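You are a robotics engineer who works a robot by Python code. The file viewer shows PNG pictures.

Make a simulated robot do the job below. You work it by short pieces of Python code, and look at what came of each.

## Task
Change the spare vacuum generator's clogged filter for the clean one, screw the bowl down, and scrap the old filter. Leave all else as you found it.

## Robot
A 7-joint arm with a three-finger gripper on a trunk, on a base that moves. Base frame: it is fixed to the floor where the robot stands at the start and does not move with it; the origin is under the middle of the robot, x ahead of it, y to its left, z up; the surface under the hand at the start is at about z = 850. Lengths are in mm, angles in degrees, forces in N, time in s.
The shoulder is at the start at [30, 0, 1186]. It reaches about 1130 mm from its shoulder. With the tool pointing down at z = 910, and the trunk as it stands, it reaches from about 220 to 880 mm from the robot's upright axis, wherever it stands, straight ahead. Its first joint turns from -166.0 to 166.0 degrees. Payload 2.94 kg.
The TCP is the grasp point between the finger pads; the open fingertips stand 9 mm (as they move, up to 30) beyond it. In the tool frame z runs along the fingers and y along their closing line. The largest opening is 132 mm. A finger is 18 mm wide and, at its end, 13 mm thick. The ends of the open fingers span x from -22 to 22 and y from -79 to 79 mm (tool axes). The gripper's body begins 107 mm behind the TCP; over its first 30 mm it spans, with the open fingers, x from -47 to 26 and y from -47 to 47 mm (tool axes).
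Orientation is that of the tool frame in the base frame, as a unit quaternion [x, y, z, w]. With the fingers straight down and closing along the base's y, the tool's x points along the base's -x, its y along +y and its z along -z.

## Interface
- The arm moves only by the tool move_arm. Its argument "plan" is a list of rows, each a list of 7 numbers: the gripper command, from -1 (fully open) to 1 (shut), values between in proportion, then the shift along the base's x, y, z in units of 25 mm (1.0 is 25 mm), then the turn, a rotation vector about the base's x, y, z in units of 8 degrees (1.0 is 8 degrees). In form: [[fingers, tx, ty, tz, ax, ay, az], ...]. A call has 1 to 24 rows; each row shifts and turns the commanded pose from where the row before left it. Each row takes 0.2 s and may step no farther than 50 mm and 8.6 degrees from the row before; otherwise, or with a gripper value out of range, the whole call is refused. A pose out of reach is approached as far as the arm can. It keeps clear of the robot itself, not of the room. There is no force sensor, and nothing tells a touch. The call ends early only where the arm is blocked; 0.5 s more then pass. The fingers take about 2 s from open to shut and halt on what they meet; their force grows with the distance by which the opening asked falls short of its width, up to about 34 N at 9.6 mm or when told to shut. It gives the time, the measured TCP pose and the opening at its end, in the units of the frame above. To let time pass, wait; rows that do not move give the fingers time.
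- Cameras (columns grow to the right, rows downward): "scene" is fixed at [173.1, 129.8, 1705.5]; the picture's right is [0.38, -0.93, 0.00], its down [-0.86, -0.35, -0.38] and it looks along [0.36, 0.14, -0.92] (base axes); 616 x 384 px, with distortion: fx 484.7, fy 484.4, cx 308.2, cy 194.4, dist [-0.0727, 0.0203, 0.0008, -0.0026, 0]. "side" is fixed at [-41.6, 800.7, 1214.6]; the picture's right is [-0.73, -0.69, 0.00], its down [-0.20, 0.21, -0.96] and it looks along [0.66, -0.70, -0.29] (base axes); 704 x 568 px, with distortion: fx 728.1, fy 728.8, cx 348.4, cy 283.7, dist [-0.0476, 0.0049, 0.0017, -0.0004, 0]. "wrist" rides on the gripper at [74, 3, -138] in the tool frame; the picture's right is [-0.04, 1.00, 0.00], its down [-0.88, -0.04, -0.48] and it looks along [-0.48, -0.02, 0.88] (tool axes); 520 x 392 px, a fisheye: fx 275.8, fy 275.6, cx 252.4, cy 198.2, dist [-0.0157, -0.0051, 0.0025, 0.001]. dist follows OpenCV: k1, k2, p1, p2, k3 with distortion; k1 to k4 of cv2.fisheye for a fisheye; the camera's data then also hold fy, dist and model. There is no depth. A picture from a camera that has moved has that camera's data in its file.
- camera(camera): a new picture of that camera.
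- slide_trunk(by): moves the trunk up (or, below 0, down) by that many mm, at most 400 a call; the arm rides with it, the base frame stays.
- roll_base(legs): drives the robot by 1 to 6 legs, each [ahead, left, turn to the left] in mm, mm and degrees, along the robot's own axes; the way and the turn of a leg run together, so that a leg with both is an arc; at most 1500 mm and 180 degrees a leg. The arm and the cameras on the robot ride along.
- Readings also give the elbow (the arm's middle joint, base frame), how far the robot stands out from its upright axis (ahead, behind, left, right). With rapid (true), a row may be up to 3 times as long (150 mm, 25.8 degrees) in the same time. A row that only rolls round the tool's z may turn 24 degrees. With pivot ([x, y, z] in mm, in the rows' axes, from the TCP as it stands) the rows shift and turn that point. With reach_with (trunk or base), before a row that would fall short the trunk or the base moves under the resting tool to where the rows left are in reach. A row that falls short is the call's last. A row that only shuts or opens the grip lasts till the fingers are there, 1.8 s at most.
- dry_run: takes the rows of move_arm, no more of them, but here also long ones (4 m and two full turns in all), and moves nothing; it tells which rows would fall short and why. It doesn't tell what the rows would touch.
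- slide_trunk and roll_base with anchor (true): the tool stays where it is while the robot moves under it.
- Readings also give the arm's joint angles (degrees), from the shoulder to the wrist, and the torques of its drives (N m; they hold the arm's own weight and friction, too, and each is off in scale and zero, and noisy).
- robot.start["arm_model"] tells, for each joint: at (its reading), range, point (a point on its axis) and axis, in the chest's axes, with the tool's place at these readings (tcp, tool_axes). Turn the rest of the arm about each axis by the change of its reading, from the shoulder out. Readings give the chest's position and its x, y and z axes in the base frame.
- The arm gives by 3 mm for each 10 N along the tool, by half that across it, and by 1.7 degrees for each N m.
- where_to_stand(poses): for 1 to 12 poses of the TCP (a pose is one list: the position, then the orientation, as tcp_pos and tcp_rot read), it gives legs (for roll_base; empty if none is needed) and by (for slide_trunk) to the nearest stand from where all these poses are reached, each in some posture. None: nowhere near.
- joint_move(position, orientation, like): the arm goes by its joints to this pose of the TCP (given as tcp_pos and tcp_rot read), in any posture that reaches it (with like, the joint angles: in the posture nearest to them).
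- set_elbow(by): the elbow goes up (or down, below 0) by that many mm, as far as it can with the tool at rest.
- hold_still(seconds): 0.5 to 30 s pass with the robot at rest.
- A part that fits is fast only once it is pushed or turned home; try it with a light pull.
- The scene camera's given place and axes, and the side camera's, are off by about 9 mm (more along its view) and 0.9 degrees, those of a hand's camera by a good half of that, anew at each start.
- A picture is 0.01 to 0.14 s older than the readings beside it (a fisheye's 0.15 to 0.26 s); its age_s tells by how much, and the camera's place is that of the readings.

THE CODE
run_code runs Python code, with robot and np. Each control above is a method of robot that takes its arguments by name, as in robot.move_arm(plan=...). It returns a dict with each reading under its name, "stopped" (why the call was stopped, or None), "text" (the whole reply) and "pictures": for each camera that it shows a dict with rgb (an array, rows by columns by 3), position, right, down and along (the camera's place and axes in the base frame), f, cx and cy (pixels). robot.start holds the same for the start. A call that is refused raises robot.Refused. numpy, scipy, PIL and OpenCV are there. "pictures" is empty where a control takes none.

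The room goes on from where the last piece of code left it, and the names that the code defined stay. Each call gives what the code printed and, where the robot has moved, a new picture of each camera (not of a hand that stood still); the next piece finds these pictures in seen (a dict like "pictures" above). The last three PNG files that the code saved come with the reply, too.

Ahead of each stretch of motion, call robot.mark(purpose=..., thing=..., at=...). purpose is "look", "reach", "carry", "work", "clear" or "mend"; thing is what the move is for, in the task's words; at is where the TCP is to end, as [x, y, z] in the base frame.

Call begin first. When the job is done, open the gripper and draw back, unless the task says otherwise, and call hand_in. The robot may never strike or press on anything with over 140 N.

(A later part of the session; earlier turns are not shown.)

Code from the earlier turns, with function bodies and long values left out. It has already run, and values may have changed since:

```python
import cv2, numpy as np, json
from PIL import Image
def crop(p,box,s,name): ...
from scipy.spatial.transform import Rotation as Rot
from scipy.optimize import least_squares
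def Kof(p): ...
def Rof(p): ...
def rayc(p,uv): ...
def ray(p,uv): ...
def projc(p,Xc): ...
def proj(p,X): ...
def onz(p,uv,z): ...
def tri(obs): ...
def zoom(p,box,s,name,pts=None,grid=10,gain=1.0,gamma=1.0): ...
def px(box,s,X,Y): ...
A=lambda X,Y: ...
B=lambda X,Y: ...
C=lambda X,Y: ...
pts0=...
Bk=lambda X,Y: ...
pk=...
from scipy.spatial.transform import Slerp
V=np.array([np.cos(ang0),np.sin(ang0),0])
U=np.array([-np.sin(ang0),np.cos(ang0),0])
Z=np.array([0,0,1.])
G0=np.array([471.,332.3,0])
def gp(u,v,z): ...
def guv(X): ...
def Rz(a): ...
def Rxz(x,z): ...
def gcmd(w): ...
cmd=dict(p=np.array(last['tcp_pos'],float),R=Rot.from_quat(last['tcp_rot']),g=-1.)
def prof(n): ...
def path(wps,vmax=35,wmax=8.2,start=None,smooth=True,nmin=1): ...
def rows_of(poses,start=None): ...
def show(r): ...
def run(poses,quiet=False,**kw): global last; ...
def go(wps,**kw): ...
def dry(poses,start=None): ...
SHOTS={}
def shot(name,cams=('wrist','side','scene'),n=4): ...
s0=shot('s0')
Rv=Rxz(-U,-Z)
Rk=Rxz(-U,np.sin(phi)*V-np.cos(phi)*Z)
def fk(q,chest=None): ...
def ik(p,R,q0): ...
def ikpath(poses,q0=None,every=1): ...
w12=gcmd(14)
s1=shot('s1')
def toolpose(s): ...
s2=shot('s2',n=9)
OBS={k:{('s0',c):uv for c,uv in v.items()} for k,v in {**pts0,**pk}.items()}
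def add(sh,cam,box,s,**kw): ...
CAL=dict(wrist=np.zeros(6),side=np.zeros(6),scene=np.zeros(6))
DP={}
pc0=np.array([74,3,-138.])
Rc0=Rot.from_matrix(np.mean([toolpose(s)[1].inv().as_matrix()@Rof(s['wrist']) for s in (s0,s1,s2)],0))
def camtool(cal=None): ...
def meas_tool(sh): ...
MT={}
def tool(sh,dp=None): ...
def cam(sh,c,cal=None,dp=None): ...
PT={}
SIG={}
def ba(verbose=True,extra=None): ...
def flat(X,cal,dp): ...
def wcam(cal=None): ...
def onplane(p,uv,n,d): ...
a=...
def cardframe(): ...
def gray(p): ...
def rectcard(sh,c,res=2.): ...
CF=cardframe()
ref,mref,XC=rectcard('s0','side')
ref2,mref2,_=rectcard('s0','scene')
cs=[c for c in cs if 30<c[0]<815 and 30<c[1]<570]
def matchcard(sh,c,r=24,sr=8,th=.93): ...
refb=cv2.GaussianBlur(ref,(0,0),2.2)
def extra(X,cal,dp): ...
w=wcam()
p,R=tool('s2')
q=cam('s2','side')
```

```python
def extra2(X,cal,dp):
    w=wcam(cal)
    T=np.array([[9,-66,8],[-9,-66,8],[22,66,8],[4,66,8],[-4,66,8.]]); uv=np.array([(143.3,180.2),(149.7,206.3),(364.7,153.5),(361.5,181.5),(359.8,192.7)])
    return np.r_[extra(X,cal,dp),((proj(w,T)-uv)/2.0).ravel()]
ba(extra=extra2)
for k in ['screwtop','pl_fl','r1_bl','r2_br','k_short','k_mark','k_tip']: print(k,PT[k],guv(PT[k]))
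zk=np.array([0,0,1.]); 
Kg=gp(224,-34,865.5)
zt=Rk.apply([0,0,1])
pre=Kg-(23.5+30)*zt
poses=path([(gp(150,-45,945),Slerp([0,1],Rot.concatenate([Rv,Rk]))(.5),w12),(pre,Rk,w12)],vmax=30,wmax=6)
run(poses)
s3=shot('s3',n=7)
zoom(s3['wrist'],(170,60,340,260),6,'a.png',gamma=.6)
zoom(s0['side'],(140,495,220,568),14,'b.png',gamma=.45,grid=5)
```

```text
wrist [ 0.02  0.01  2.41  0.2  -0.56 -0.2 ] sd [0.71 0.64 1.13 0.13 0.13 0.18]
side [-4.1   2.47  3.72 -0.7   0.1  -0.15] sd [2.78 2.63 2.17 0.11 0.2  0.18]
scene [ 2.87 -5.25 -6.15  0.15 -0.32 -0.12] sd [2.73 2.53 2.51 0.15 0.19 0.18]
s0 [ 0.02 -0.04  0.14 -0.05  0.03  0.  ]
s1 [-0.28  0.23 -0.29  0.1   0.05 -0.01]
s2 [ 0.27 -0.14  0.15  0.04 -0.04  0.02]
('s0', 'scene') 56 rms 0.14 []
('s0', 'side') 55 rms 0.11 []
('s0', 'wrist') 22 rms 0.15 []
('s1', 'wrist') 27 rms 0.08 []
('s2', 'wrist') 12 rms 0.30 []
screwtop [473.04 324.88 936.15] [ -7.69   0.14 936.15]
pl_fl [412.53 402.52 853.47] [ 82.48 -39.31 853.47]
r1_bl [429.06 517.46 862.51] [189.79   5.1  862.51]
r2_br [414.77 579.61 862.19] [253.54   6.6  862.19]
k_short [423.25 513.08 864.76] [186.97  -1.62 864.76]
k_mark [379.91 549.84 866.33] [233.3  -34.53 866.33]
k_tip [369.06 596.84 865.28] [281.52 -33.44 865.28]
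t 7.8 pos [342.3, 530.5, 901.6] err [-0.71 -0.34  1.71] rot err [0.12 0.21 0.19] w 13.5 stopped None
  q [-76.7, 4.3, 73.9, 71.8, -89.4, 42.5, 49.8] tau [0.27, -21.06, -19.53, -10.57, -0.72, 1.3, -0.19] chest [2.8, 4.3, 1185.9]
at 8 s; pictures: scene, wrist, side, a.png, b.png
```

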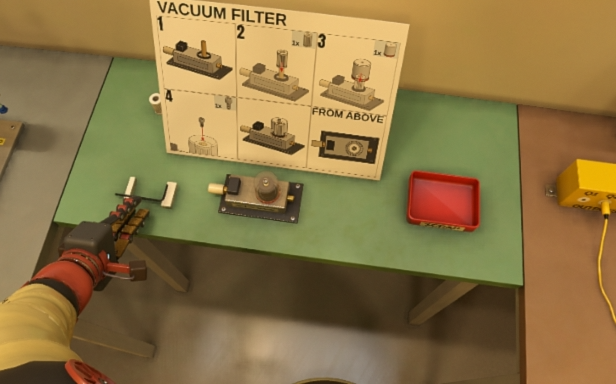

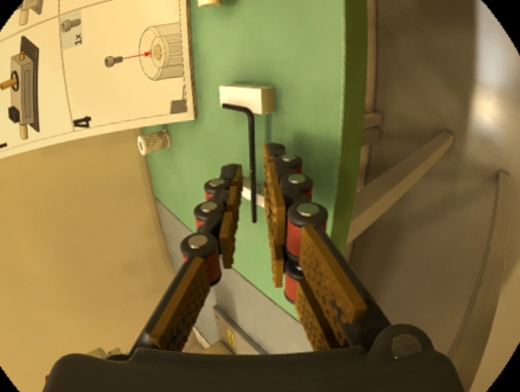

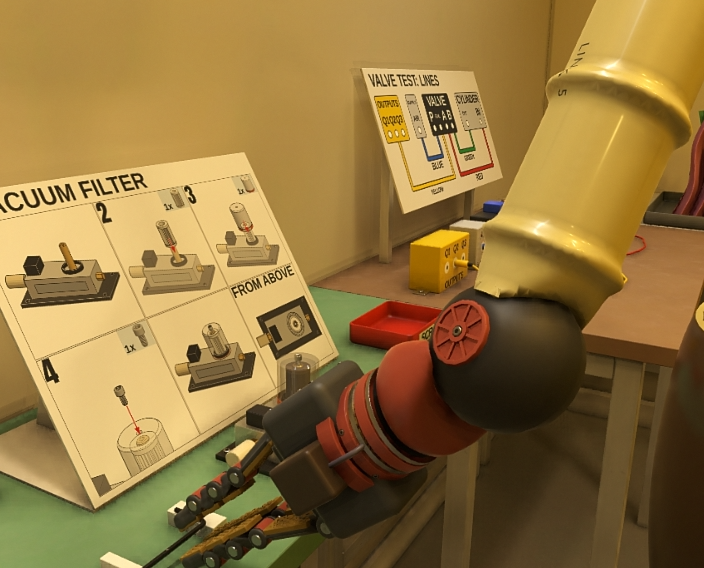

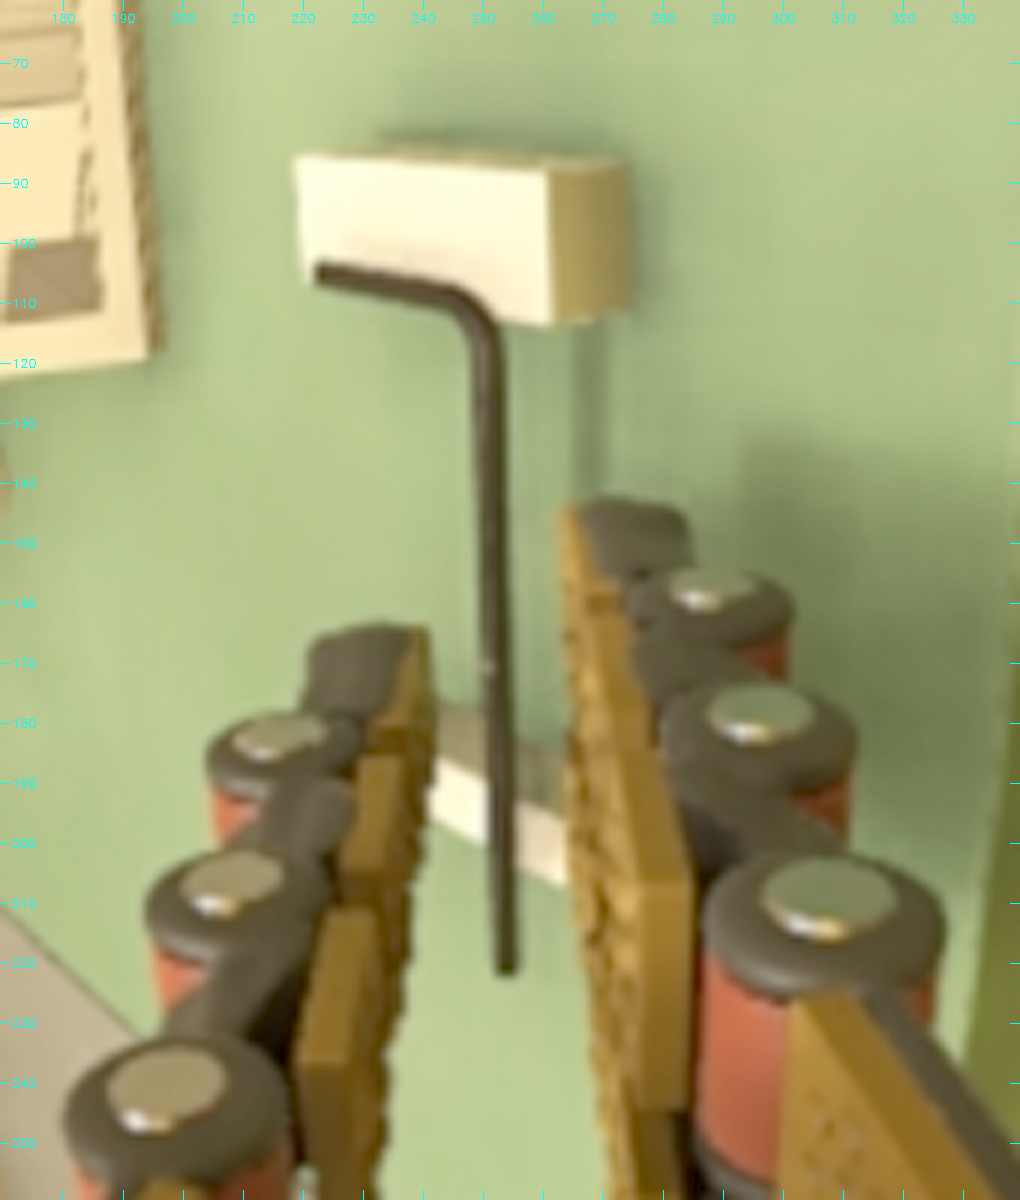

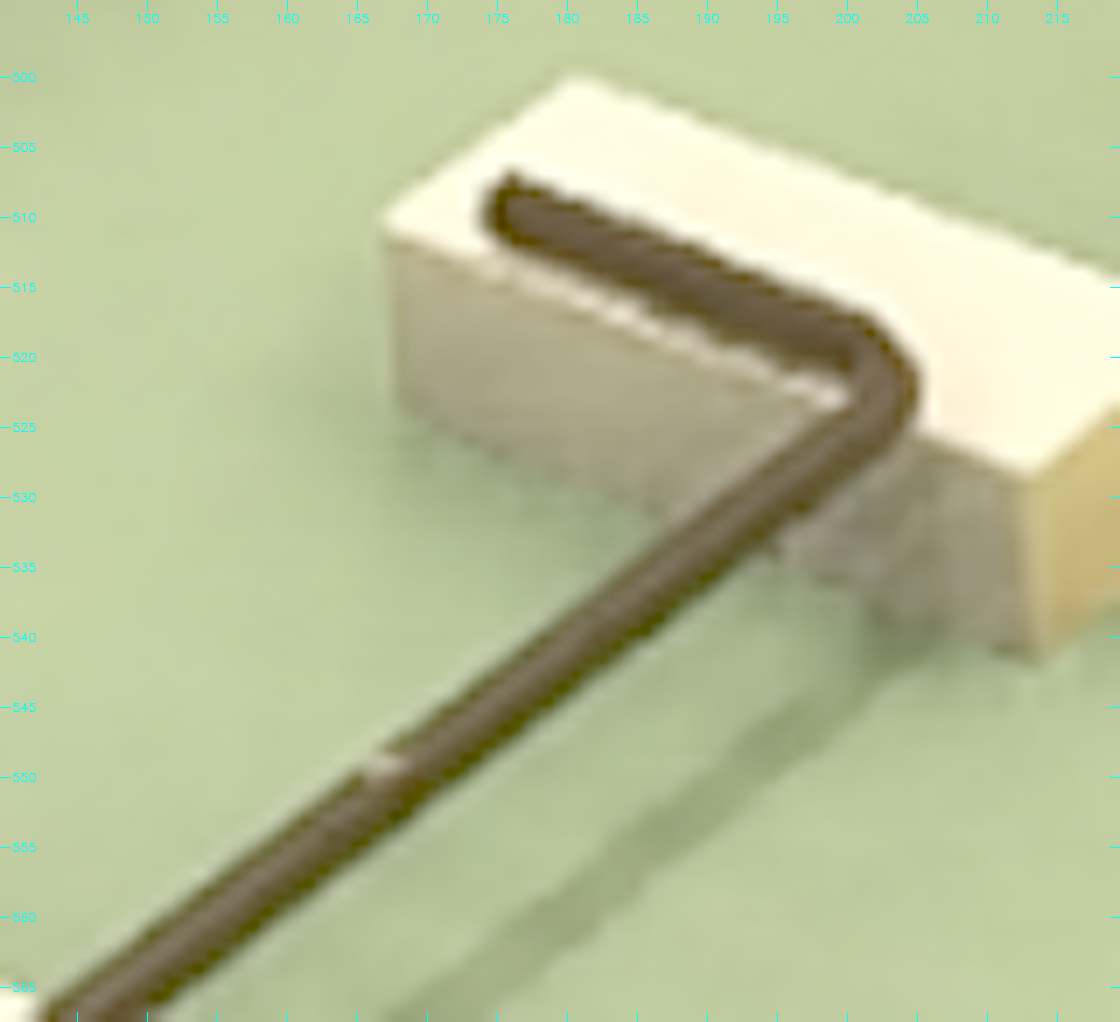

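```python
add('s3','wrist',(170,60),6,r1_br=(294,156),r1_fr=(552,169),r1_fl=(553,326),k_short=(316,272),k_mark=(490,666),k_tip=(507,976))
for k in ('k_mark','k_short','k_tip'): SIG[k]=1.0
CF=cardframe()
ref,mref,XC0=rectcard('s0','side') if False else (ref,mref,None)
# keep the reference rectification as built: restore its frame
CF=(XC[0,0]-300*((XC[0,0]-XC[2,0])/1.0),(XC[0,2]-XC[0,0]),(XC[0,0]-XC[2,0]),424,300)
_rect=rectcard
def rectcard(sh,c,res=2.): return _rect(sh,c,res)
def matchcard2(sh,c,r=24,sr=8,th=.93):
    """re-rectify the reference with the present calibration and match"""
    global CF
    CF=cardframe(); C=np.array([PT[k] for k in PT if k[0]=='c' and k[1].isdigit()]); o,ex,ey,L,H=CF; n=np.cross(ex,ey)
    co=np.linalg.lstsq(np.c_[(C-o)@ex,(C-o)@ey,np.ones(len(C))],(C-o)@n,rcond=None)[0]
    o=o+n*co[2];ex=ex+n*co[0];ey=ey+n*co[1];CF=(o,ex,ey,L,H)
    rf,mr,X_=rectcard('s0','side');rf=cv2.GaussianBlur(rf,(0,0),2.2)
    im,m,_=rectcard(sh,c); im=cv2.GaussianBlur(im,(0,0),2.2);cnt=0;q=cam(sh,c)
    for key in [k for k in PT if k[0]=='c' and k[1].isdigit()]:
        x=int(round((PT[key]-o)@ex*2));y=int(round((300-(PT[key]-o)@ey)*2))
        if y-r-sr<0 or x-r-sr<0 or y+r+sr>=m.shape[0] or x+r+sr>=m.shape[1] or not m[y-r-sr:y+r+sr+1,x-r-sr:x+r+sr+1].all() or not mr[y-r:y+r+1,x-r:x+r+1].all(): continue
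        cc=cv2.matchTemplate(im[y-r-sr:y+r+sr+1,x-r-sr:x+r+sr+1],rf[y-r:y+r+1,x-r:x+r+1],cv2.TM_CCOEFF_NORMED)
        j,k=np.unravel_index(cc.argmax(),cc.shape)
        if cc.max()<th or min(j,k)==0 or max(j,k)==2*sr: continue
        g=np.array([cc[j,k+1]-cc[j,k-1],cc[j+1,k]-cc[j-1,k]])/2; hxy=(cc[j+1,k+1]+cc[j-1,k-1]-cc[j+1,k-1]-cc[j-1,k+1])/4
        Hh=np.array([[cc[j,k+1]+cc[j,k-1]-2*cc[j,k],hxy],[hxy,cc[j+1,k]+cc[j-1,k]-2*cc[j,k]]]); d=-np.linalg.solve(Hh,g)+[k-sr,j-sr]
        OBS[key][(sh,c)]=tuple(proj(q,PT[key]+ex*d[0]/2-ey*d[1]/2)); cnt+=1
    return cnt
print(matchcard2('s3','wrist'))
ba(extra=extra2)
for k in ['screwtop','pl_fl','r1_bl','r1_fl','r2_br','k_short','k_mark','k_tip']: print(k,PT[k],guv(PT[k]))
from scipy.ndimage import map_coordinates
def linefit(q,Xa,Xb,hw=6,n=20,ch=1):
    """dark rod: centre pixels and widths (mm) along a 3D segment"""
    im=(q['f32'][...,ch]/255.)**2.2; out=[]
    for t in np.linspace(0,1,n):
        X=Xa+(Xb-Xa)*t; c=proj(q,X); d=proj(q,X+(Xb-Xa)/np.linalg.norm(Xb-Xa))-c; d/=np.linalg.norm(d); nn=np.array([-d[1],d[0]])
        s=np.arange(-hw,hw+.01,.25); pr=map_coordinates(im,[c[1]+s*nn[1],c[0]+s*nn[0]],order=1)
        bg=np.interp(s,[-hw+.5,hw-.5],[pr[:4].mean(),pr[-4:].mean()]); a=np.clip((bg-pr)/(bg-pr.min()),0,1)
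        cen=(a*s).sum()/a.sum(); vd=X-q['position']; ax=(Xb-Xa)/np.linalg.norm(Xb-Xa); pn=np.cross(ax,vd);pn/=np.linalg.norm(pn)
        sc=abs((proj(q,X+pn)-c)@nn)
        out.append([*(c+cen*nn),a.sum()*.25/sc])
    return np.array(out)
Ka,Kb=gp(205,-34.4,864),gp(245,-33.8,864)
for sh,c,(a,b) in [('s0','side',(gp(205,-34.4,864),gp(245,-33.8,864))),('s0','scene',(gp(205,-34.4,864),gp(245,-33.8,864))),('s3','wrist',(gp(200,-34.4,864),gp(235,-33.8,864)))]:
    q=cam(sh,c);o=linefit(q,a,b); vd=(a+b)/2-q['position']
    print(sh,c,'width',np.median(o[:,2]).round(2),'view elev in v-z plane',np.degrees(np.arctan2(-vd[2],vd@V)).round(1),guv(onz(q,o[[1,-2],:2],864)))
print(tool('s3')[0],cmd['p'])
```

```text
4
wrist [ 0.35  0.32  1.38  0.23 -0.52 -0.07] sd [0.62 0.61 0.86 0.12 0.12 0.15]
side [-1.    0.45  4.45 -0.71  0.12 -0.25] sd [1.84 1.98 2.02 0.11 0.19 0.15]
scene [ 3.11 -4.18 -7.76  0.12 -0.37 -0.24] sd [2.7  2.37 2.14 0.14 0.19 0.16]
s0 [ 0.    0.05  0.06 -0.06 -0.    0.02]
s1 [-0.13  0.31 -0.29  0.12  0.05  0.01]
s2 [ 0.41 -0.46  0.32  0.03 -0.07  0.03]
s3 [-0.3   0.13 -0.09  0.03  0.04 -0.08]
('s0', 'scene') 56 rms 0.15 []
('s0', 'side') 55 rms 0.13 []
('s0', 'wrist') 22 rms 0.16 []
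('s1', 'wrist') 27 rms 0.08 []
('s2', 'wrist') 12 rms 0.32 []
('s3', 'wrist') 10 rms 0.20 []
screwtop [472.99 324.07 938.1 ] [ -8.47  -0.1  938.1 ]
pl_fl [412.95 401.38 855.77] [ 81.28 -39.18 855.77]
r1_bl [429.92 515.65 864.39] [187.81   5.48 864.39]
r1_fl [382.51 503.11 864.18] [187.38 -43.56 864.18]
r2_br [415.58 577.66 864.31] [251.45   6.9  864.31]
k_short [424.17 511.15 867.16] [184.87  -1.21 867.16]
k_mark [380.98 547.91 868.17] [231.17 -33.97 868.17]
k_tip [370.2  594.77 866.92] [279.24 -32.85 866.92]
code13:38: RuntimeWarning: invalid value encountered in divide
  bg=np.interp(s,[-hw+.5,hw-.5],[pr[:4].mean(),pr[-4:].mean()]); a=np.clip((bg-pr)/(bg-pr.min()),0,1)
s0 side width nan view elev in v-z plane 45.6 [[206.12 -32.4  864.  ]
 [242.1  -32.04 864.  ]]
s0 scene width 8.03 view elev in v-z plane 70.1 [[206.94 -35.69 864.  ]
 [242.87 -34.02 864.  ]]
s3 wrist width 3.59 view elev in v-z plane 39.6 [[202.39 -31.71 864.  ]
 [234.03 -31.17 864.  ]]
[341.88 530.3  901.59] [343.01 530.84 899.89]
at 8 s; pictures: none, as the robot has not moved
```

```python
q=cam('s3','wrist');p,R=tool('s3');w=wcam()
for xy in [(630,166),(632,305)]:
    print('rest foot',guv(onplane(q,px((170,60),6,*xy),V,V@G0-43.4)))
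qs=cam('s0','side')
print('rest foot side',guv(onplane(qs,px((140,495),14,1040,666),U,U@G0+187.5)),guv(onplane(qs,px((140,495),14,1030,474),U,U@G0+187.5)))
L1=linefit(q,gp(197,-34,866.5),gp(232,-33.5,866.5),hw=5)
L2=linefit(qs,gp(203,-34,866.5),gp(238,-33.5,866.5),hw=6); print(np.nanmedian(L1[:,2]),np.nanmedian(L2[:,2]))
qc=cam('s0','scene'); L3=linefit(qc,gp(200,-34,866.5),gp(243,-33.5,866.5),hw=4); print(np.nanmedian(L3[:,2]))
for z in (865,866,867,868):
    print(z,[guv(onz(a,l[~np.isnan(l[:,0]),:2],z)).mean(0) for a,l in ((q,L1),(qs,L2),(qc,L3))])
for k in ('k_short','k_mark','k_tip'): print(k,R.inv().apply(PT[k]-p))
print('tips',onplane(w,(241,163.6),[1,0,0],9),onplane(w,(262.9,143.5),[1,0,0],22))
print('back of finger', [onplane(w,uv,[1,0,0],22) for uv in [(272,143),(280,143.8),(283.5,146.5),(284.5,152)]])
zoom(s3['wrist'],(125,115,185,170),14,'a.png',grid=5,gamma=.8)
zoom(s3['side'],(140,470,300,568),8,'b.png',gamma=.6)
```

```text
rest foot [169.8  -43.4  851.37]
rest foot [186.58 -43.4  851.56]
rest foot side [187.5  -43.65 850.98] [187.5  -43.68 864.01]
4.376861146693912 4.321069442249897
5.493189872982637
865 [array([215.25, -32.17, 865.  ]), array([219.35, -33.06, 865.  ]), array([221.96, -34.46, 865.  ])]
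866 [array([214.7 , -33.41, 866.  ]), array([220.37, -34.04, 866.  ]), array([221.54, -34.82, 866.  ])]
867 [array([214.16, -34.64, 867.  ]), array([221.39, -35.03, 867.  ]), array([221.12, -35.18, 867.  ])]
868 [array([213.61, -35.88, 868.  ]), array([222.41, -36.01, 868.  ]), array([220.7 , -35.55, 868.  ])]
k_short [ 39.2  -21.98  79.39]
k_mark [-7.19 -1.63 53.87]
k_tip [-55.26  -1.37  55.73]
tips [ 9.   -7.16 28.08] [22.    7.26 28.06]
back of finger [array([22.  , 12.96, 28.5 ]), array([22. , 17.8, 26.4]), array([22.  , 19.41, 20.89]), array([22.  , 18.96, 10.9 ])]
at 8 s; pictures: a.png, b.png
```

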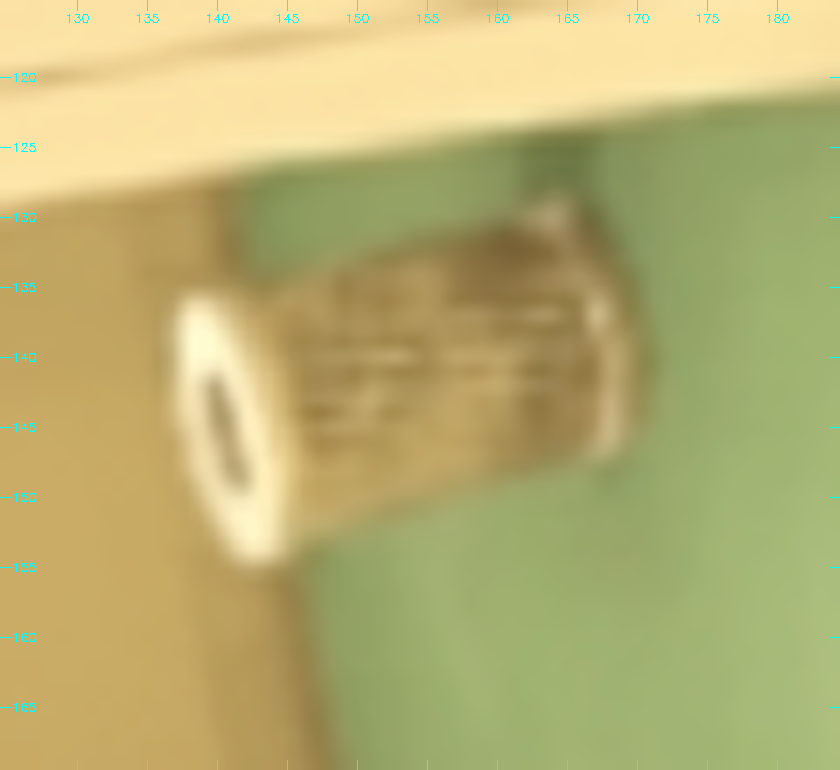

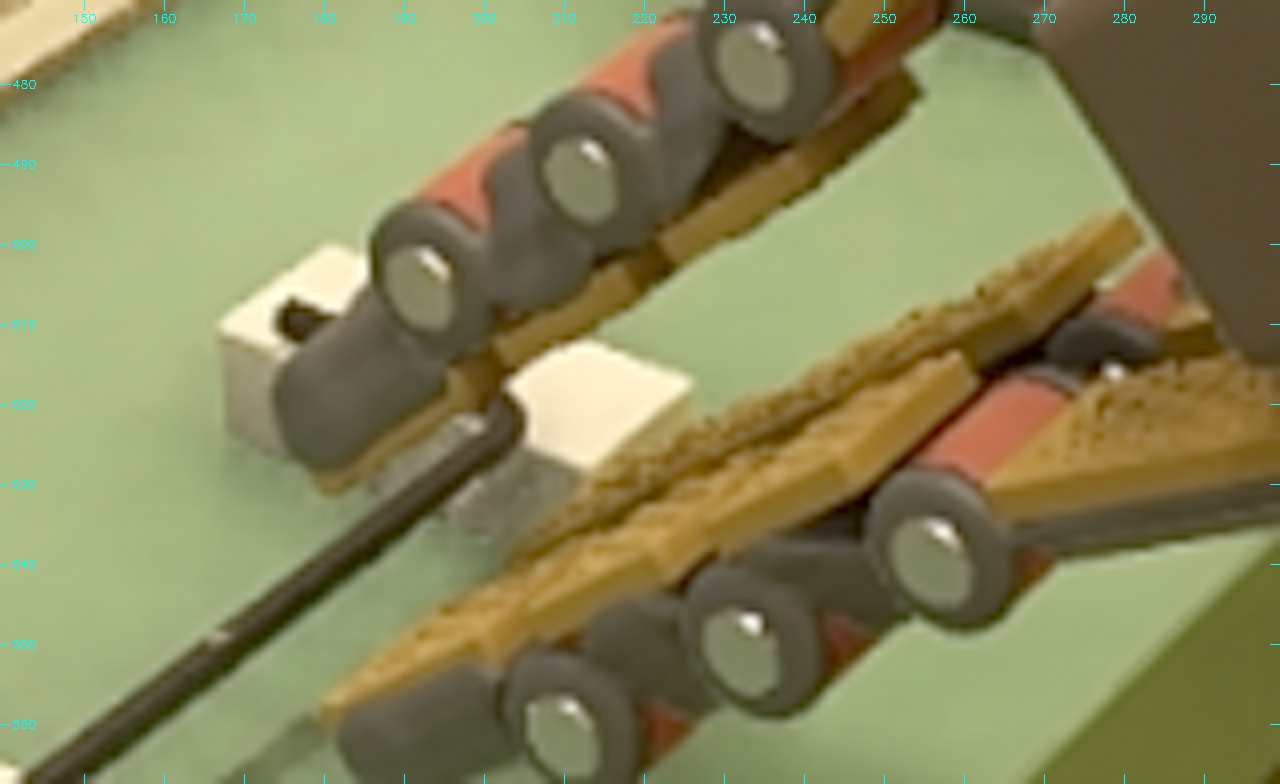

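```python
phi=np.radians(64)
Rk=Rz(-0.9)*Rxz(-U,np.sin(phi)*V-np.cos(phi)*Z)
Kg=gp(221,-34.3,866.3)
wg=10.5
keyT=np.array([0,wg/2-3.4,22.3])   # key axis in the tool frame at the grasp
pg=Kg-Rk.apply(keyT)
off=tool('s3')[0]-cmd['p']
pre=pg-off-13*V+4.5*Z
poses=path([(pre,Rk,gcmd(wg+.5))],vmax=8,wmax=4)
print(ikpath(poses)[-1]); dry(poses+[(pg,Rk,1)])
run(poses)
s4=shot('s4',n=5)
zoom(s4['wrist'],(170,40,340,260),5,'a.png',gamma=.6)
zoom(s4['side'],(120,480,280,568),8,'b.png',gamma=.6)
```

```text
[ -79.13   12.11   80.4    62.41 -100.28   56.39   62.35]
every row is in reach
t 9.5 pos [351.3, 528.8, 882.2] err [-1.7  -2.05  1.67] rot err [-0.24  0.39  0.08] w 11.7 stopped None
  q [-79.5, 10.6, 80.6, 63.5, -99.9, 56.2, 62.2] tau [0.56, -21.38, -18.54, -9.3, -0.94, 1.73, -0.3] chest [2.8, 4.6, 1185.9]
at 10 s; pictures: scene, wrist, side, a.png, b.png
```

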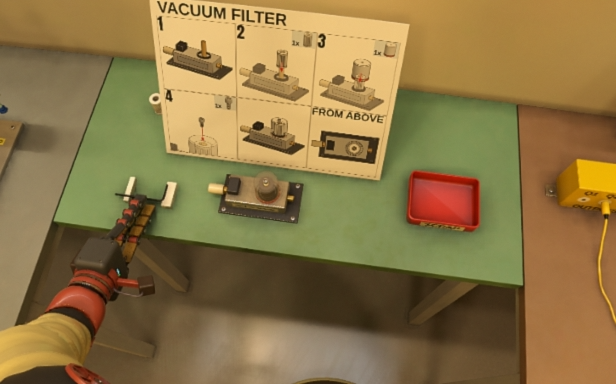

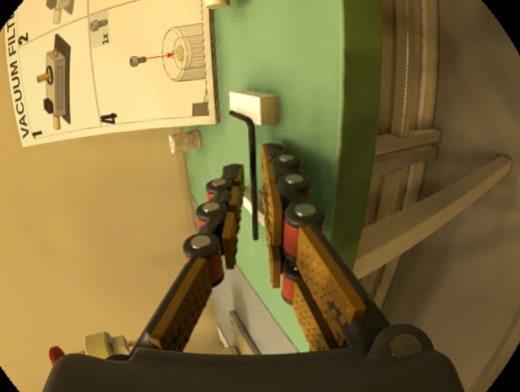

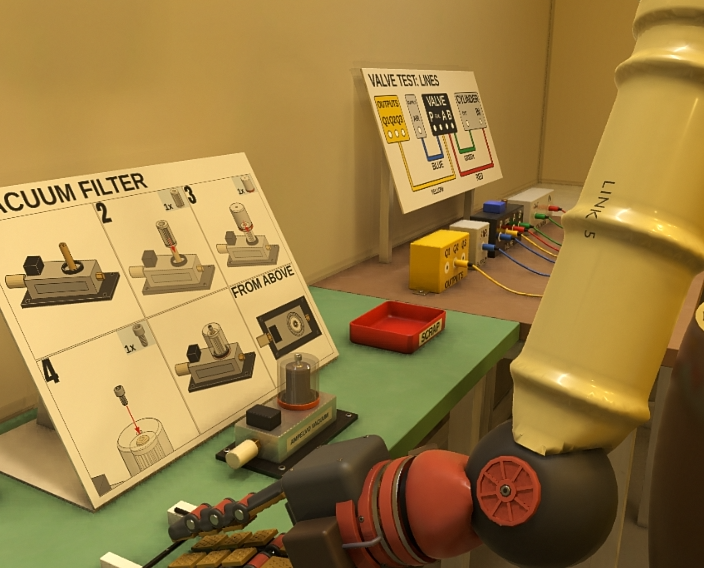

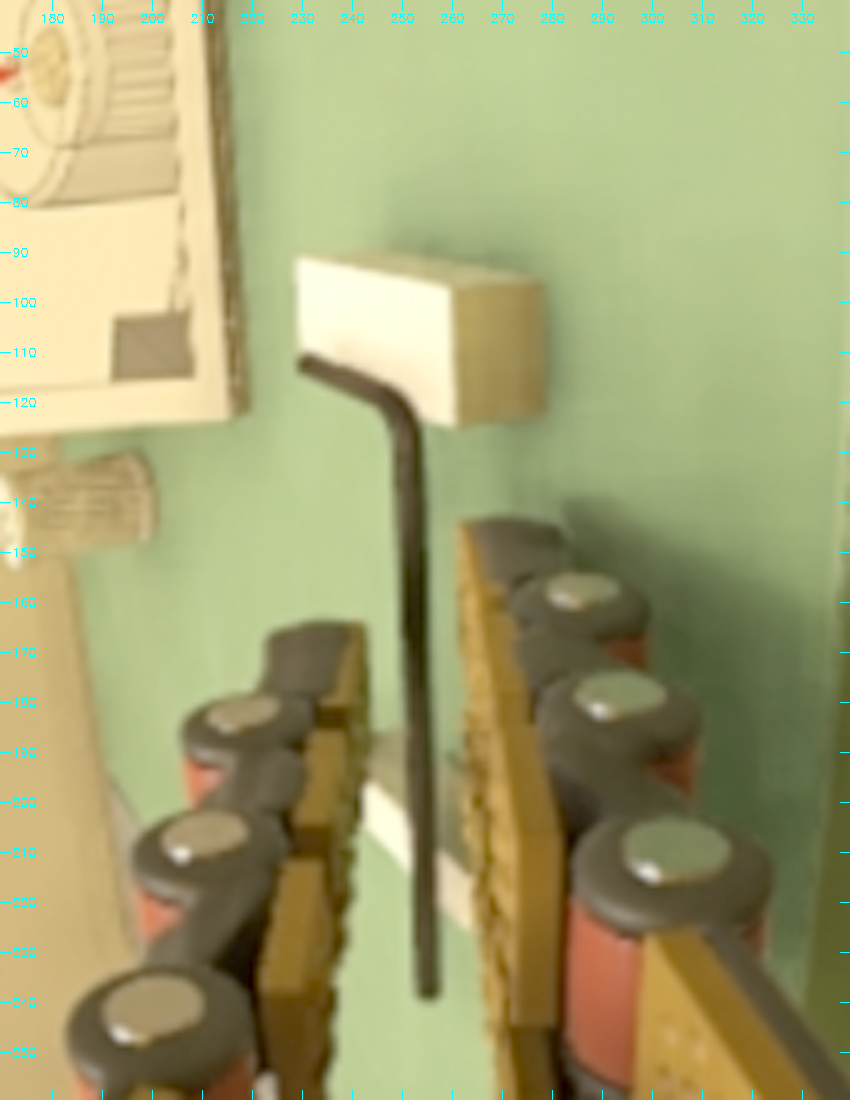

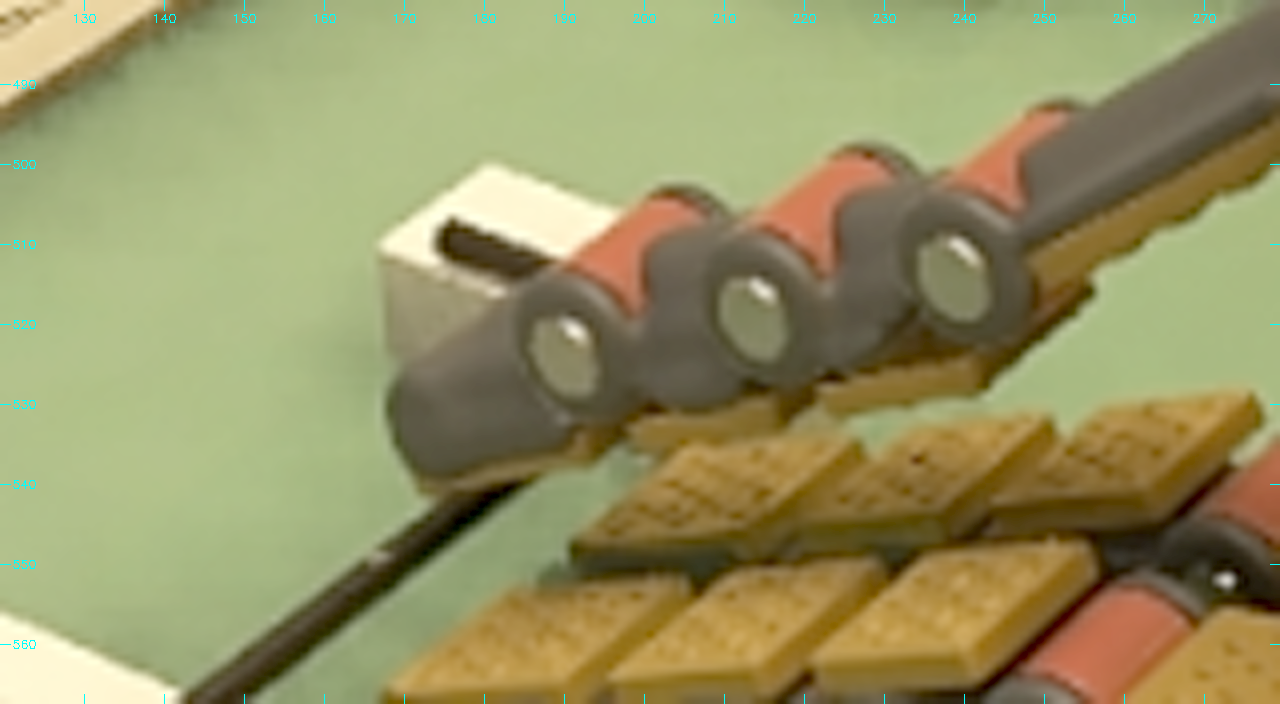

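```python
add('s4','wrist',(170,40),5,r1_br=(296,257),r1_fr=(455,284),r1_fl=(457,427),k_short=(301,361),k_tip=(429,998))
print(matchcard2('s4','wrist'))
ba(extra=extra2)
p,R=tool('s4');q=cam('s4','wrist');w=wcam()
for k in ('k_short','k_mark','k_tip'): print(k,guv(PT[k]),R.inv().apply(PT[k]-p))
print('rest',guv(PT['r1_fl']),guv(onplane(q,px((170,40),5,546,412),V,V@PT['r1_fl'])))
print('tips',onplane(w,(241,163.6),[1,0,0],9),onplane(w,(262.9,143.5),[1,0,0],22))
print(p-cmd['p'],(R*cmd['R'].inv()).as_rotvec(degrees=True))
L1=linefit(q,gp(197,-34,866.5),gp(232,-33.5,866.5),hw=5); print(np.nanmedian(L1[:,2]))
kz=R.inv().apply(gp(221,-34.3,866.3)-p); print(kz)
print(onplane(w,L1[[0,10,19],:2][0],[0,0,1],kz[2]),onplane(w,L1[19,:2],[0,0,1],kz[2]))
print('thumb in side',guv(onplane(cam('s4','side'),px((120,480),8,425,495),R.apply([1,0,0]),R.apply([1,0,0])@p-9)),guv(p+R.apply([-9,-6,28.3])))
```

```text
7
wrist [ 0.23  0.22  1.63  0.27 -0.52 -0.06] sd [0.59 0.6  0.79 0.12 0.12 0.13]
side [-0.36  0.62  4.26 -0.73  0.15 -0.27] sd [1.72 1.79 1.93 0.1  0.18 0.14]
scene [ 3.25 -3.69 -7.97  0.09 -0.37 -0.27] sd [2.69 2.32 2.07 0.14 0.19 0.15]
s0 [ 0.06  0.12  0.07 -0.04 -0.01  0.  ]
s1 [-0.1   0.18 -0.41  0.11  0.08 -0.02]
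s2 [ 0.54 -0.72  0.17  0.02 -0.04  0.  ]
s3 [-0.28 -0.11 -0.42  0.01  0.1  -0.11]
s4 [-0.22  0.52  0.62 -0.03 -0.16  0.07]
('s0', 'scene') 56 rms 0.15 []
('s0', 'side') 55 rms 0.15 []
('s0', 'wrist') 22 rms 0.16 []
('s1', 'wrist') 27 rms 0.08 []
('s2', 'wrist') 12 rms 0.32 []
('s3', 'wrist') 10 rms 0.14 []
('s4', 'wrist') 12 rms 0.16 []
k_short [184.48  -0.85 866.95] [ 35.63 -15.54  66.47]
k_mark [230.99 -33.69 867.83] [-10.45  -1.7   36.03]
k_tip [279.25 -32.4  866.28] [-58.73  -0.76  37.25]
rest [187.13 -43.23 863.7 ] [186.75 -43.23 850.82]
tips [ 9.   -7.37 28.08] [22.    7.03 27.99]
[-1.4  -0.92  1.73] [-0.24  0.18  0.18]
4.3262485945055875
[-0.46 -0.08 36.28]
[23.68 -0.1  36.28] [-11.23  -0.2   36.28]
thumb in side [229.63 -39.22 876.12] [229.62 -38.74 875.11]
at 10 s; pictures: none, as the robot has not moved
```

```python
pgrasp=cmd['p']+cmd['R'].apply([0,-2.5,13.5]); Rgrasp=cmd['R']
go([(pgrasp,Rgrasp,cmd['g'])],vmax=6)
s5=shot('s5',n=3)
run([(pgrasp,Rgrasp,1.)])
s6=shot('s6',n=5)
Image.fromarray(np.hstack([zoom(s['wrist'],(200,85,310,270),6,None,gamma=.6) for s in (s5,s6)])).save('a.png')
Image.fromarray(np.vstack([zoom(s['side'],(120,495,260,568),8,None,gamma=.6) for s in (s5,s6)])).save('b.png')
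```

```text
t 10.5 pos [364.0, 533.3, 878.7] err [-1.87 -0.62  1.84] rot err [-0.24  0.39  0.08] w 11.7 stopped None
  q [-78.0, 11.7, 80.3, 62.4, -101.1, 55.5, 61.9] tau [0.21, -22.43, -18.19, -9.15, -1.09, 2.02, -0.05] chest [1.6, 5.5, 1186.2]
t 11.5 pos [365.4, 532.9, 878.6] err [-0.47 -1.02  1.74] rot err [-0.12  0.23  0.23] w 4.2 stopped None
  q [-78.0, 11.7, 80.4, 62.4, -101.2, 55.6, 62.0] tau [0.38, -21.8, -19.27, -10.22, -0.86, 2.06, -0.08] chest [1.5, 5.4, 1186.2]
at 12 s; pictures: scene, wrist, side, a.png, b.png
```

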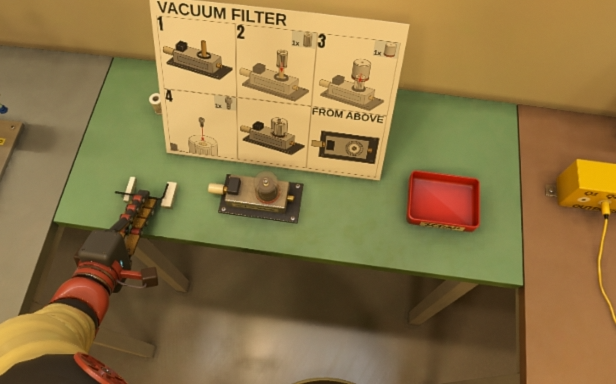

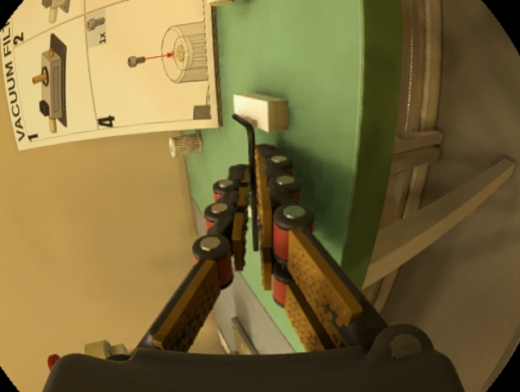

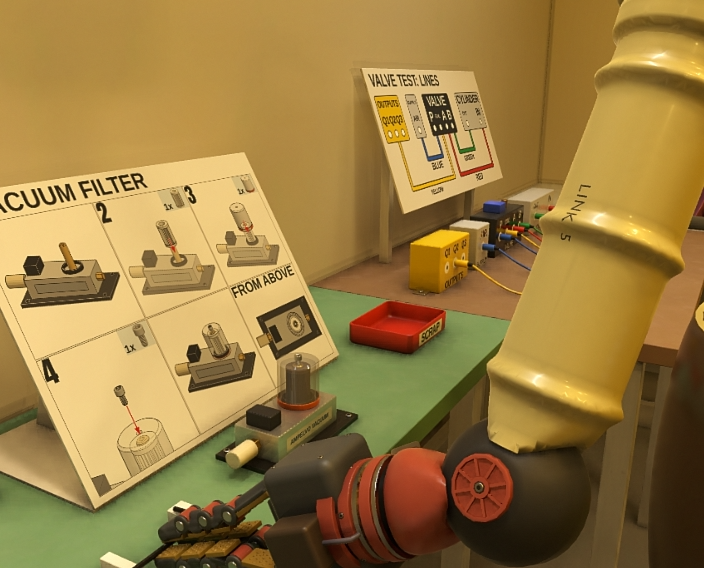

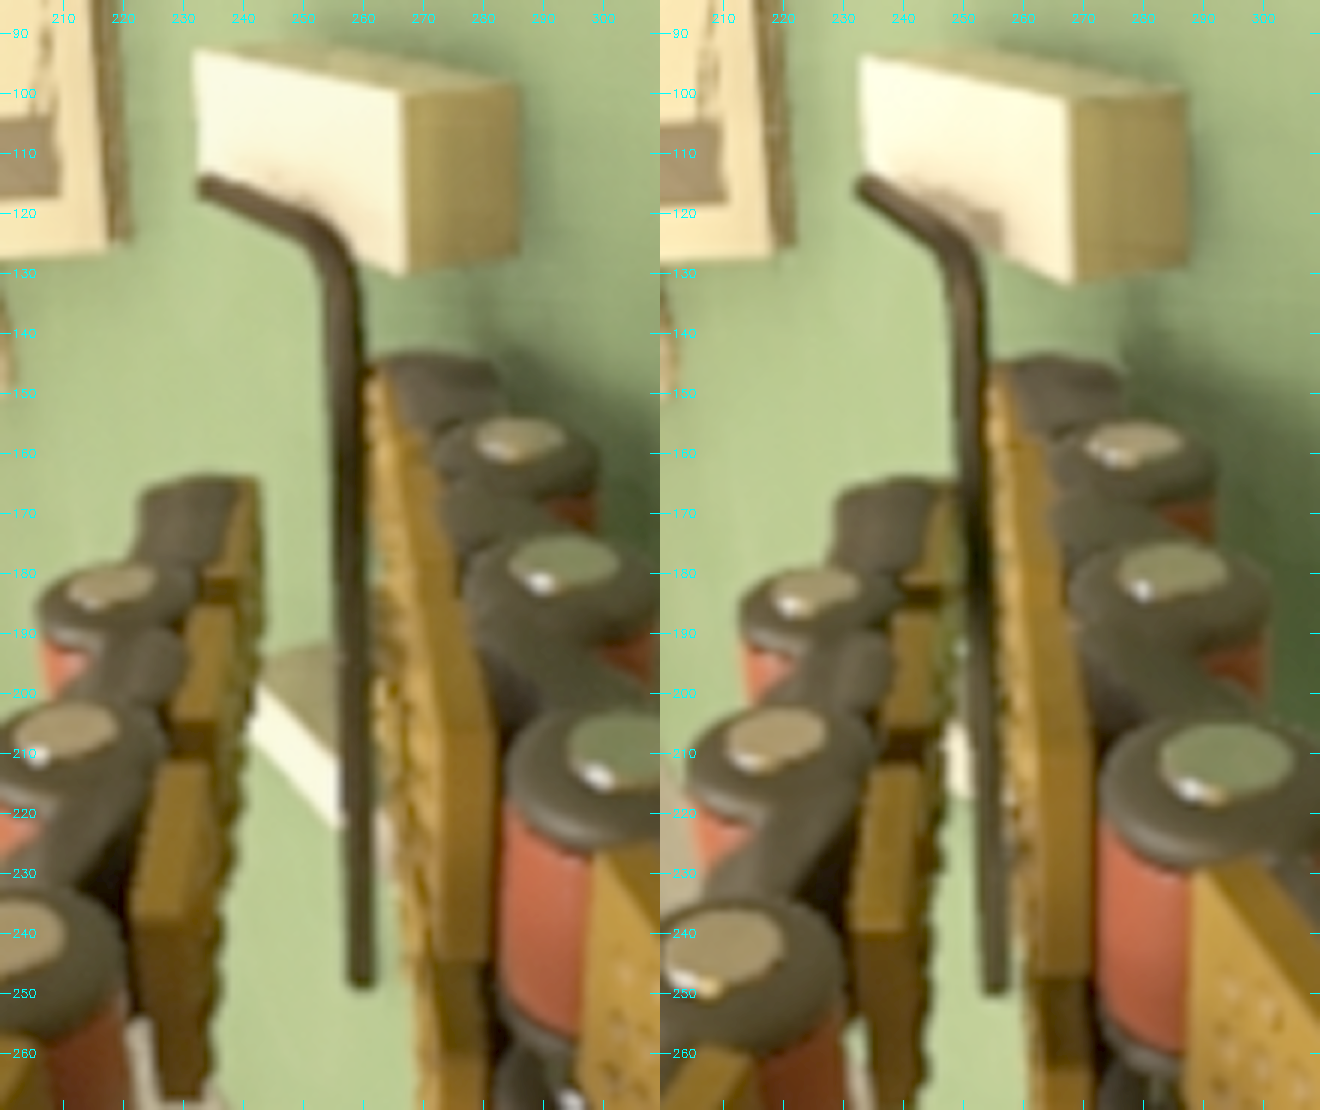

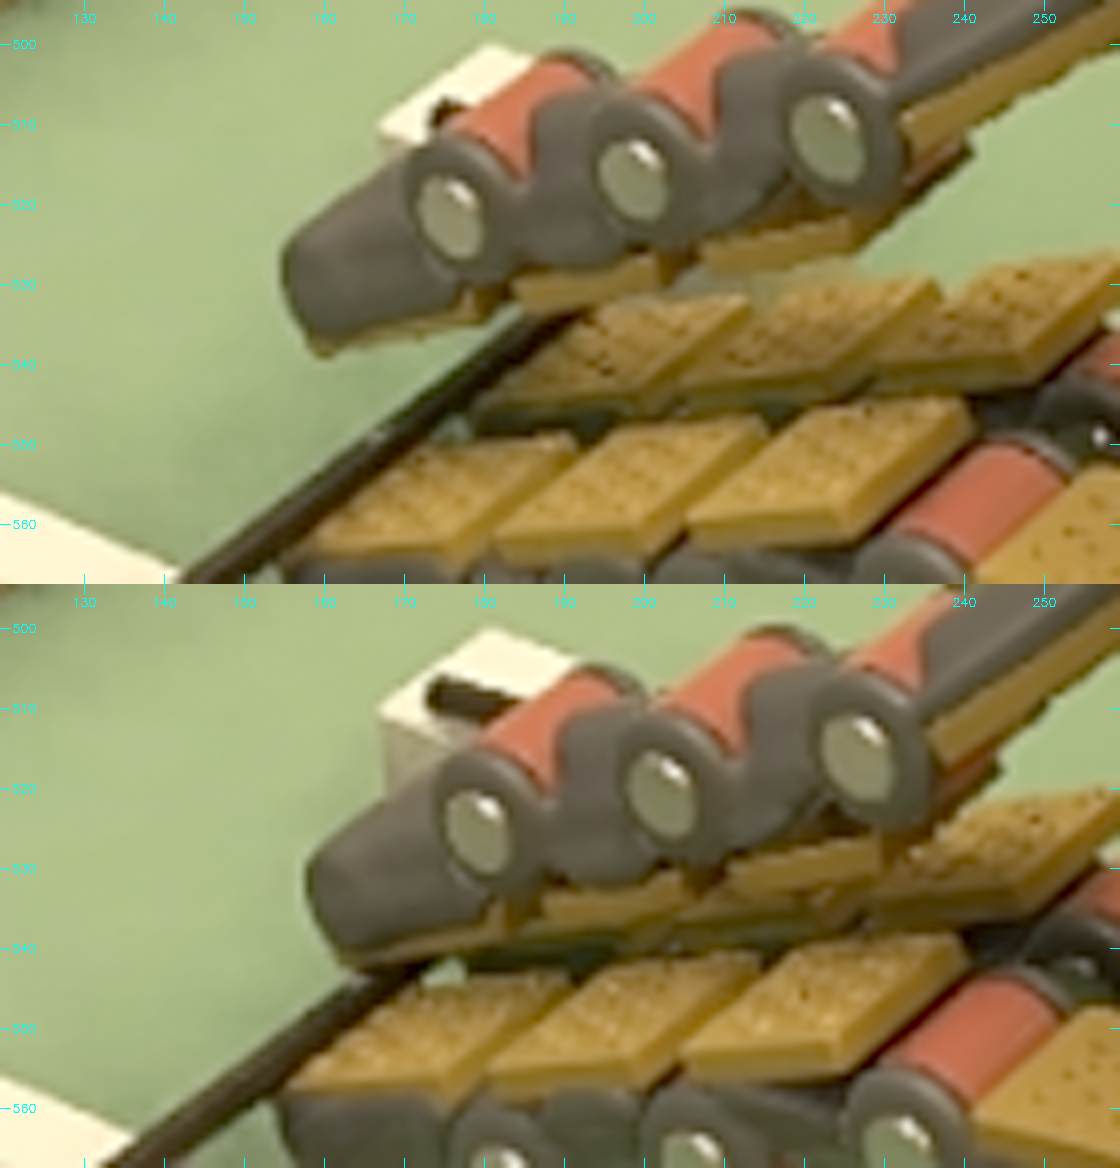

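```python
def topview(sh,C,half=6,res=60,c='wrist',ch=None):
    q=cam(sh,c); s=np.arange(-half,half,1/res); a,b=np.meshgrid(s,s)
    X=C+a[...,None]*(-U)+b[...,None]*(-V)   # picture right = -U, up = +V
    uv=proj(q,X.reshape(-1,3)).reshape(*a.shape,2).astype(np.float32)
    return np.clip(cv2.remap(q['f32'].astype(np.float32),uv[...,0],uv[...,1],cv2.INTER_LANCZOS4),0,255).astype(np.uint8)
Cs=PT['screwtop'].copy(); print(Cs)
ims=[topview(sh,Cs,half=6,res=45) for sh in ('s1','s2')]
Image.fromarray(np.hstack(ims)).save('a.png')
def polar(sh,C,rs):
    q=cam(sh,'wrist'); th=np.radians(np.arange(0,360,5)); out=[]
    for r in rs:
        X=C+r*np.c_[np.cos(th),np.sin(th),0*th]; uv=proj(q,X)
        out.append(map_coordinates(q['f32'][...,2],[uv[:,1],uv[:,0]],order=3))
    return th,np.array(out)
for sh in ('s2',):
    rs=np.arange(1.25,4.6,.25);th,o=polar(sh,Cs,rs)
    for r,l in zip(rs,o):
        c6=(l*np.exp(1j*6*th)).mean();c1=(l*np.exp(1j*th)).mean()
        print(r,'mean %.0f'%l.mean(),'h1 %.1f'%abs(c1),'h6 %.1f at %.1f'%(abs(c6),np.degrees(np.angle(c6))/6%60))
w=wcam()
print('bend',onplane(w,(250.3,130),[0,1,0],0),'long tip',onplane(w,(255.4,250.2),[0,0,1],23))
for z in (52,54,56): print(onplane(w,(232.8,115.0),[0,0,1],z))
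def keyR(psi,al=20): return Rz(psi)*Rot.from_rotvec(U*np.radians(64+al))*Rk
tipT=np.array([35.5,-12,55])
ps=[(Cs-keyR(a).apply(tipT),keyR(a),1) for a in range(0,-231,-10)]
Q=ikpath(ps,q0=[-35,12,26,98,0,60,-50]); print(np.c_[np.arange(0,-231,-10),Q][::2])
ps=[(Cs-keyR(a).apply(tipT),keyR(a),1) for a in range(0,141,10)]
Q=ikpath(ps,q0=[-35,12,26,98,0,60,-50]); print(np.c_[np.arange(0,141,10),Q][::2])
```

```text
[473.25 323.94 937.76]
1.25 mean 243 h1 7.8 h6 0.6 at 20.5
1.5 mean 230 h1 15.7 h6 1.3 at 18.9
1.75 mean 206 h1 24.7 h6 2.4 at 18.1
2.0 mean 176 h1 28.9 h6 3.9 at 16.6
2.25 mean 155 h1 25.2 h6 4.5 at 14.0
2.5 mean 153 h1 19.9 h6 4.0 at 9.8
2.75 mean 168 h1 18.3 h6 3.7 at 5.5
3.0 mean 185 h1 17.1 h6 3.6 at 4.1
3.25 mean 187 h1 14.2 h6 3.0 at 4.6
3.5 mean 167 h1 12.0 h6 1.9 at 7.6
3.75 mean 136 h1 9.5 h6 1.3 at 15.2
4.0 mean 108 h1 6.1 h6 1.0 at 26.2
4.25 mean 91 h1 6.0 h6 1.2 at 34.7
4.5 mean 89 h1 8.1 h6 0.7 at 39.3
bend [35.9   0.    9.53] long tip [-58.34  -0.64  23.  ]
[ 36.2 -12.5  52. ]
[ 35.79 -12.66  54.  ]
[ 35.39 -12.83  56.  ]
[[   0.    -35.75   30.96   21.18   78.71    6.92   68.29  -71.94]
 [ -20.    -32.53   30.26   21.47   79.59   12.72   65.66  -58.51]
 [ -40.    -29.52   28.15   22.38   82.21   18.2    60.93  -45.33]
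 [ -60.    -26.98   24.89   23.71   86.3    23.35   54.44  -32.31]
 [ -80.    -25.18   20.88   25.2    91.45   28.11   46.59  -19.11]
 [-100.    -24.42   16.65   26.47   97.25   32.15   37.78   -4.97]
 [-120.    -25.02   12.97   26.8   103.42   34.35   28.41   11.71]
 [-140.    -27.17   11.28   24.46  110.23   31.17   19.     34.87]
 [-160.    -30.83   12.41   18.9   117.17    9.84   11.75   77.5 ]
 [-180.    -35.47    4.72   30.8   111.35  -24.52   15.42  134.1 ]
 [-200.    -40.15    1.12   38.02  105.61  -34.76   24.4   166.62]
 [-220.    -43.9     2.36   39.6   100.96  -34.41   33.96  188.16]]
[[   0.    -35.75   30.96   21.18   78.71    6.92   68.29  -71.94]
 [  20.    -38.97   30.16   21.51   79.72    0.85   68.61  -85.52]
 [  40.    -41.95   27.96   22.45   82.44   -5.43   66.64  -99.08]
 [  60.    -44.45   24.61   23.86   86.59  -11.86   62.58 -112.48]
 [  80.    -46.19   20.5    25.49   91.7   -18.4    56.76 -125.75]
 [ 100.    -46.87   16.07   27.1    97.29  -24.99   49.51 -139.15]
 [ 120.    -46.17   11.87   28.37  102.83  -31.34   41.16 -153.27]
 [ 140.    -43.9     8.65   28.77  107.88  -36.54   32.01 -169.3 ]]
at 12 s; pictures: a.png
```

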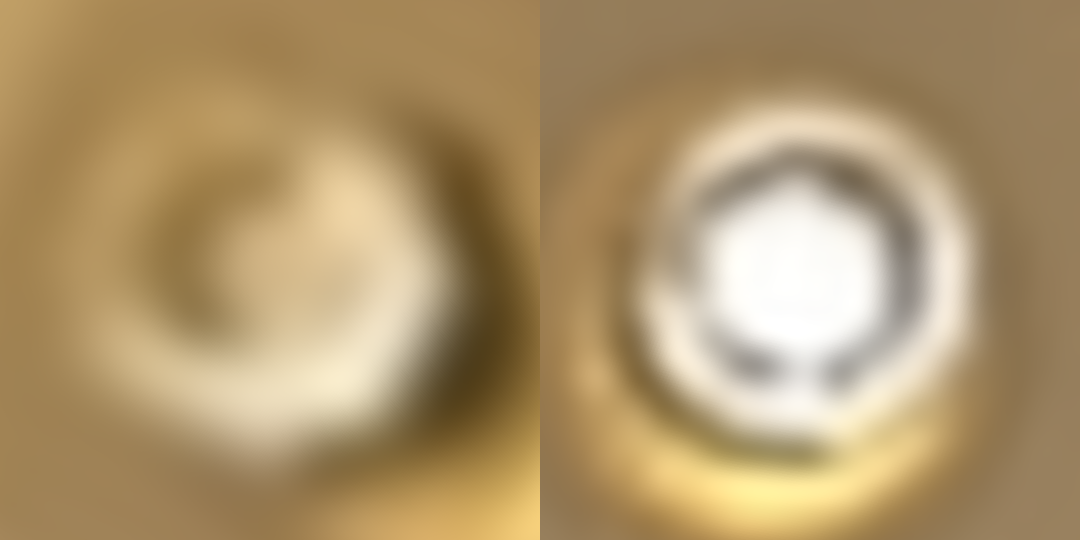

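```python
tipT=np.array([35.8,-12.7,54.])
def KR(psi,pit): return Rz(psi)*Rot.from_rotvec(U*np.radians(pit))*Rgrasp
def tipwp(X,R,g=1.): return (np.array(X)-R.apply(tipT),R,g)
print(guv(cmd['p']+cmd['R'].apply(tipT)))
t0=cmd['p']+cmd['R'].apply(tipT)
wps=[tipwp(t0+[0,0,22]-4*V,KR(0,0)),tipwp(gp(165,-15,915),KR(-15,25)),tipwp(gp(125,-22,945),KR(-40,62)),tipwp(gp(85,-20,965),KR(-65,85.5))]
poses=path(wps,vmax=[14,30,30,30],wmax=8)
print(len(poses)); print(ikpath(poses)[::3]); print(np.array([guv(a[0]+a[1].apply([-58,0,23])) for a in poses])[::2])
dry(poses)
robot.mark(purpose='carry',thing='hex key',at=tipwp(Cs,KR(-150,85.5))[0].tolist())
run(poses)
s7=shot('s7',n=5)
uv=proj(cam('s7','side'),tool('s7')[0]+tool('s7')[1].apply(tipT))
zoom(s7['wrist'],(200,85,310,270),6,'a.png',gamma=.6)
zoom(s7['side'],(uv[0]-100,uv[1]-70,uv[0]+40,uv[1]+20),9,'b.png',gamma=.6,pts=[uv])
```

```text
[184.69   1.46 864.61]
18
[[ -77.62   12.56   80.22   61.66 -101.42   55.66   61.93]
 [ -76.27    8.09   73.76   67.03  -88.37   49.67   51.97]
 [ -70.06    9.68   58.05   71.48  -54.98   43.76   25.55]
 [ -60.15   11.88   48.65   71.7   -23.86   44.72    2.92]
 [ -49.67   14.81   43.81   68.48    0.87   53.32  -11.82]
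 [ -38.5    13.05   44.58   69.8    19.75   55.99  -17.73]]
[[279.01 -31.28 871.1 ]
 [277.85 -33.   892.2 ]
 [269.87 -23.85 914.09]
 [259.15 -14.03 934.  ]
 [239.74   2.26 949.47]
 [220.07  17.82 964.06]
 [196.37  33.19 977.28]
 [161.25  49.73 987.79]
 [131.23  62.81 995.57]]
every row is in reach
t 15.6 pos [462.4, 428.3, 1020.4] err [-1.66  1.57  1.07] rot err [0.04 0.26 0.13] w 3.9 stopped None
  q [-35.2, 12.8, 42.2, 73.6, 26.2, 56.7, -19.4] tau [0.39, -24.51, -20.32, -13.18, 0.84, 0.49, -0.03] chest [4.8, 5.0, 1185.4]
at 16 s; pictures: scene, wrist, side, a.png, b.png
```

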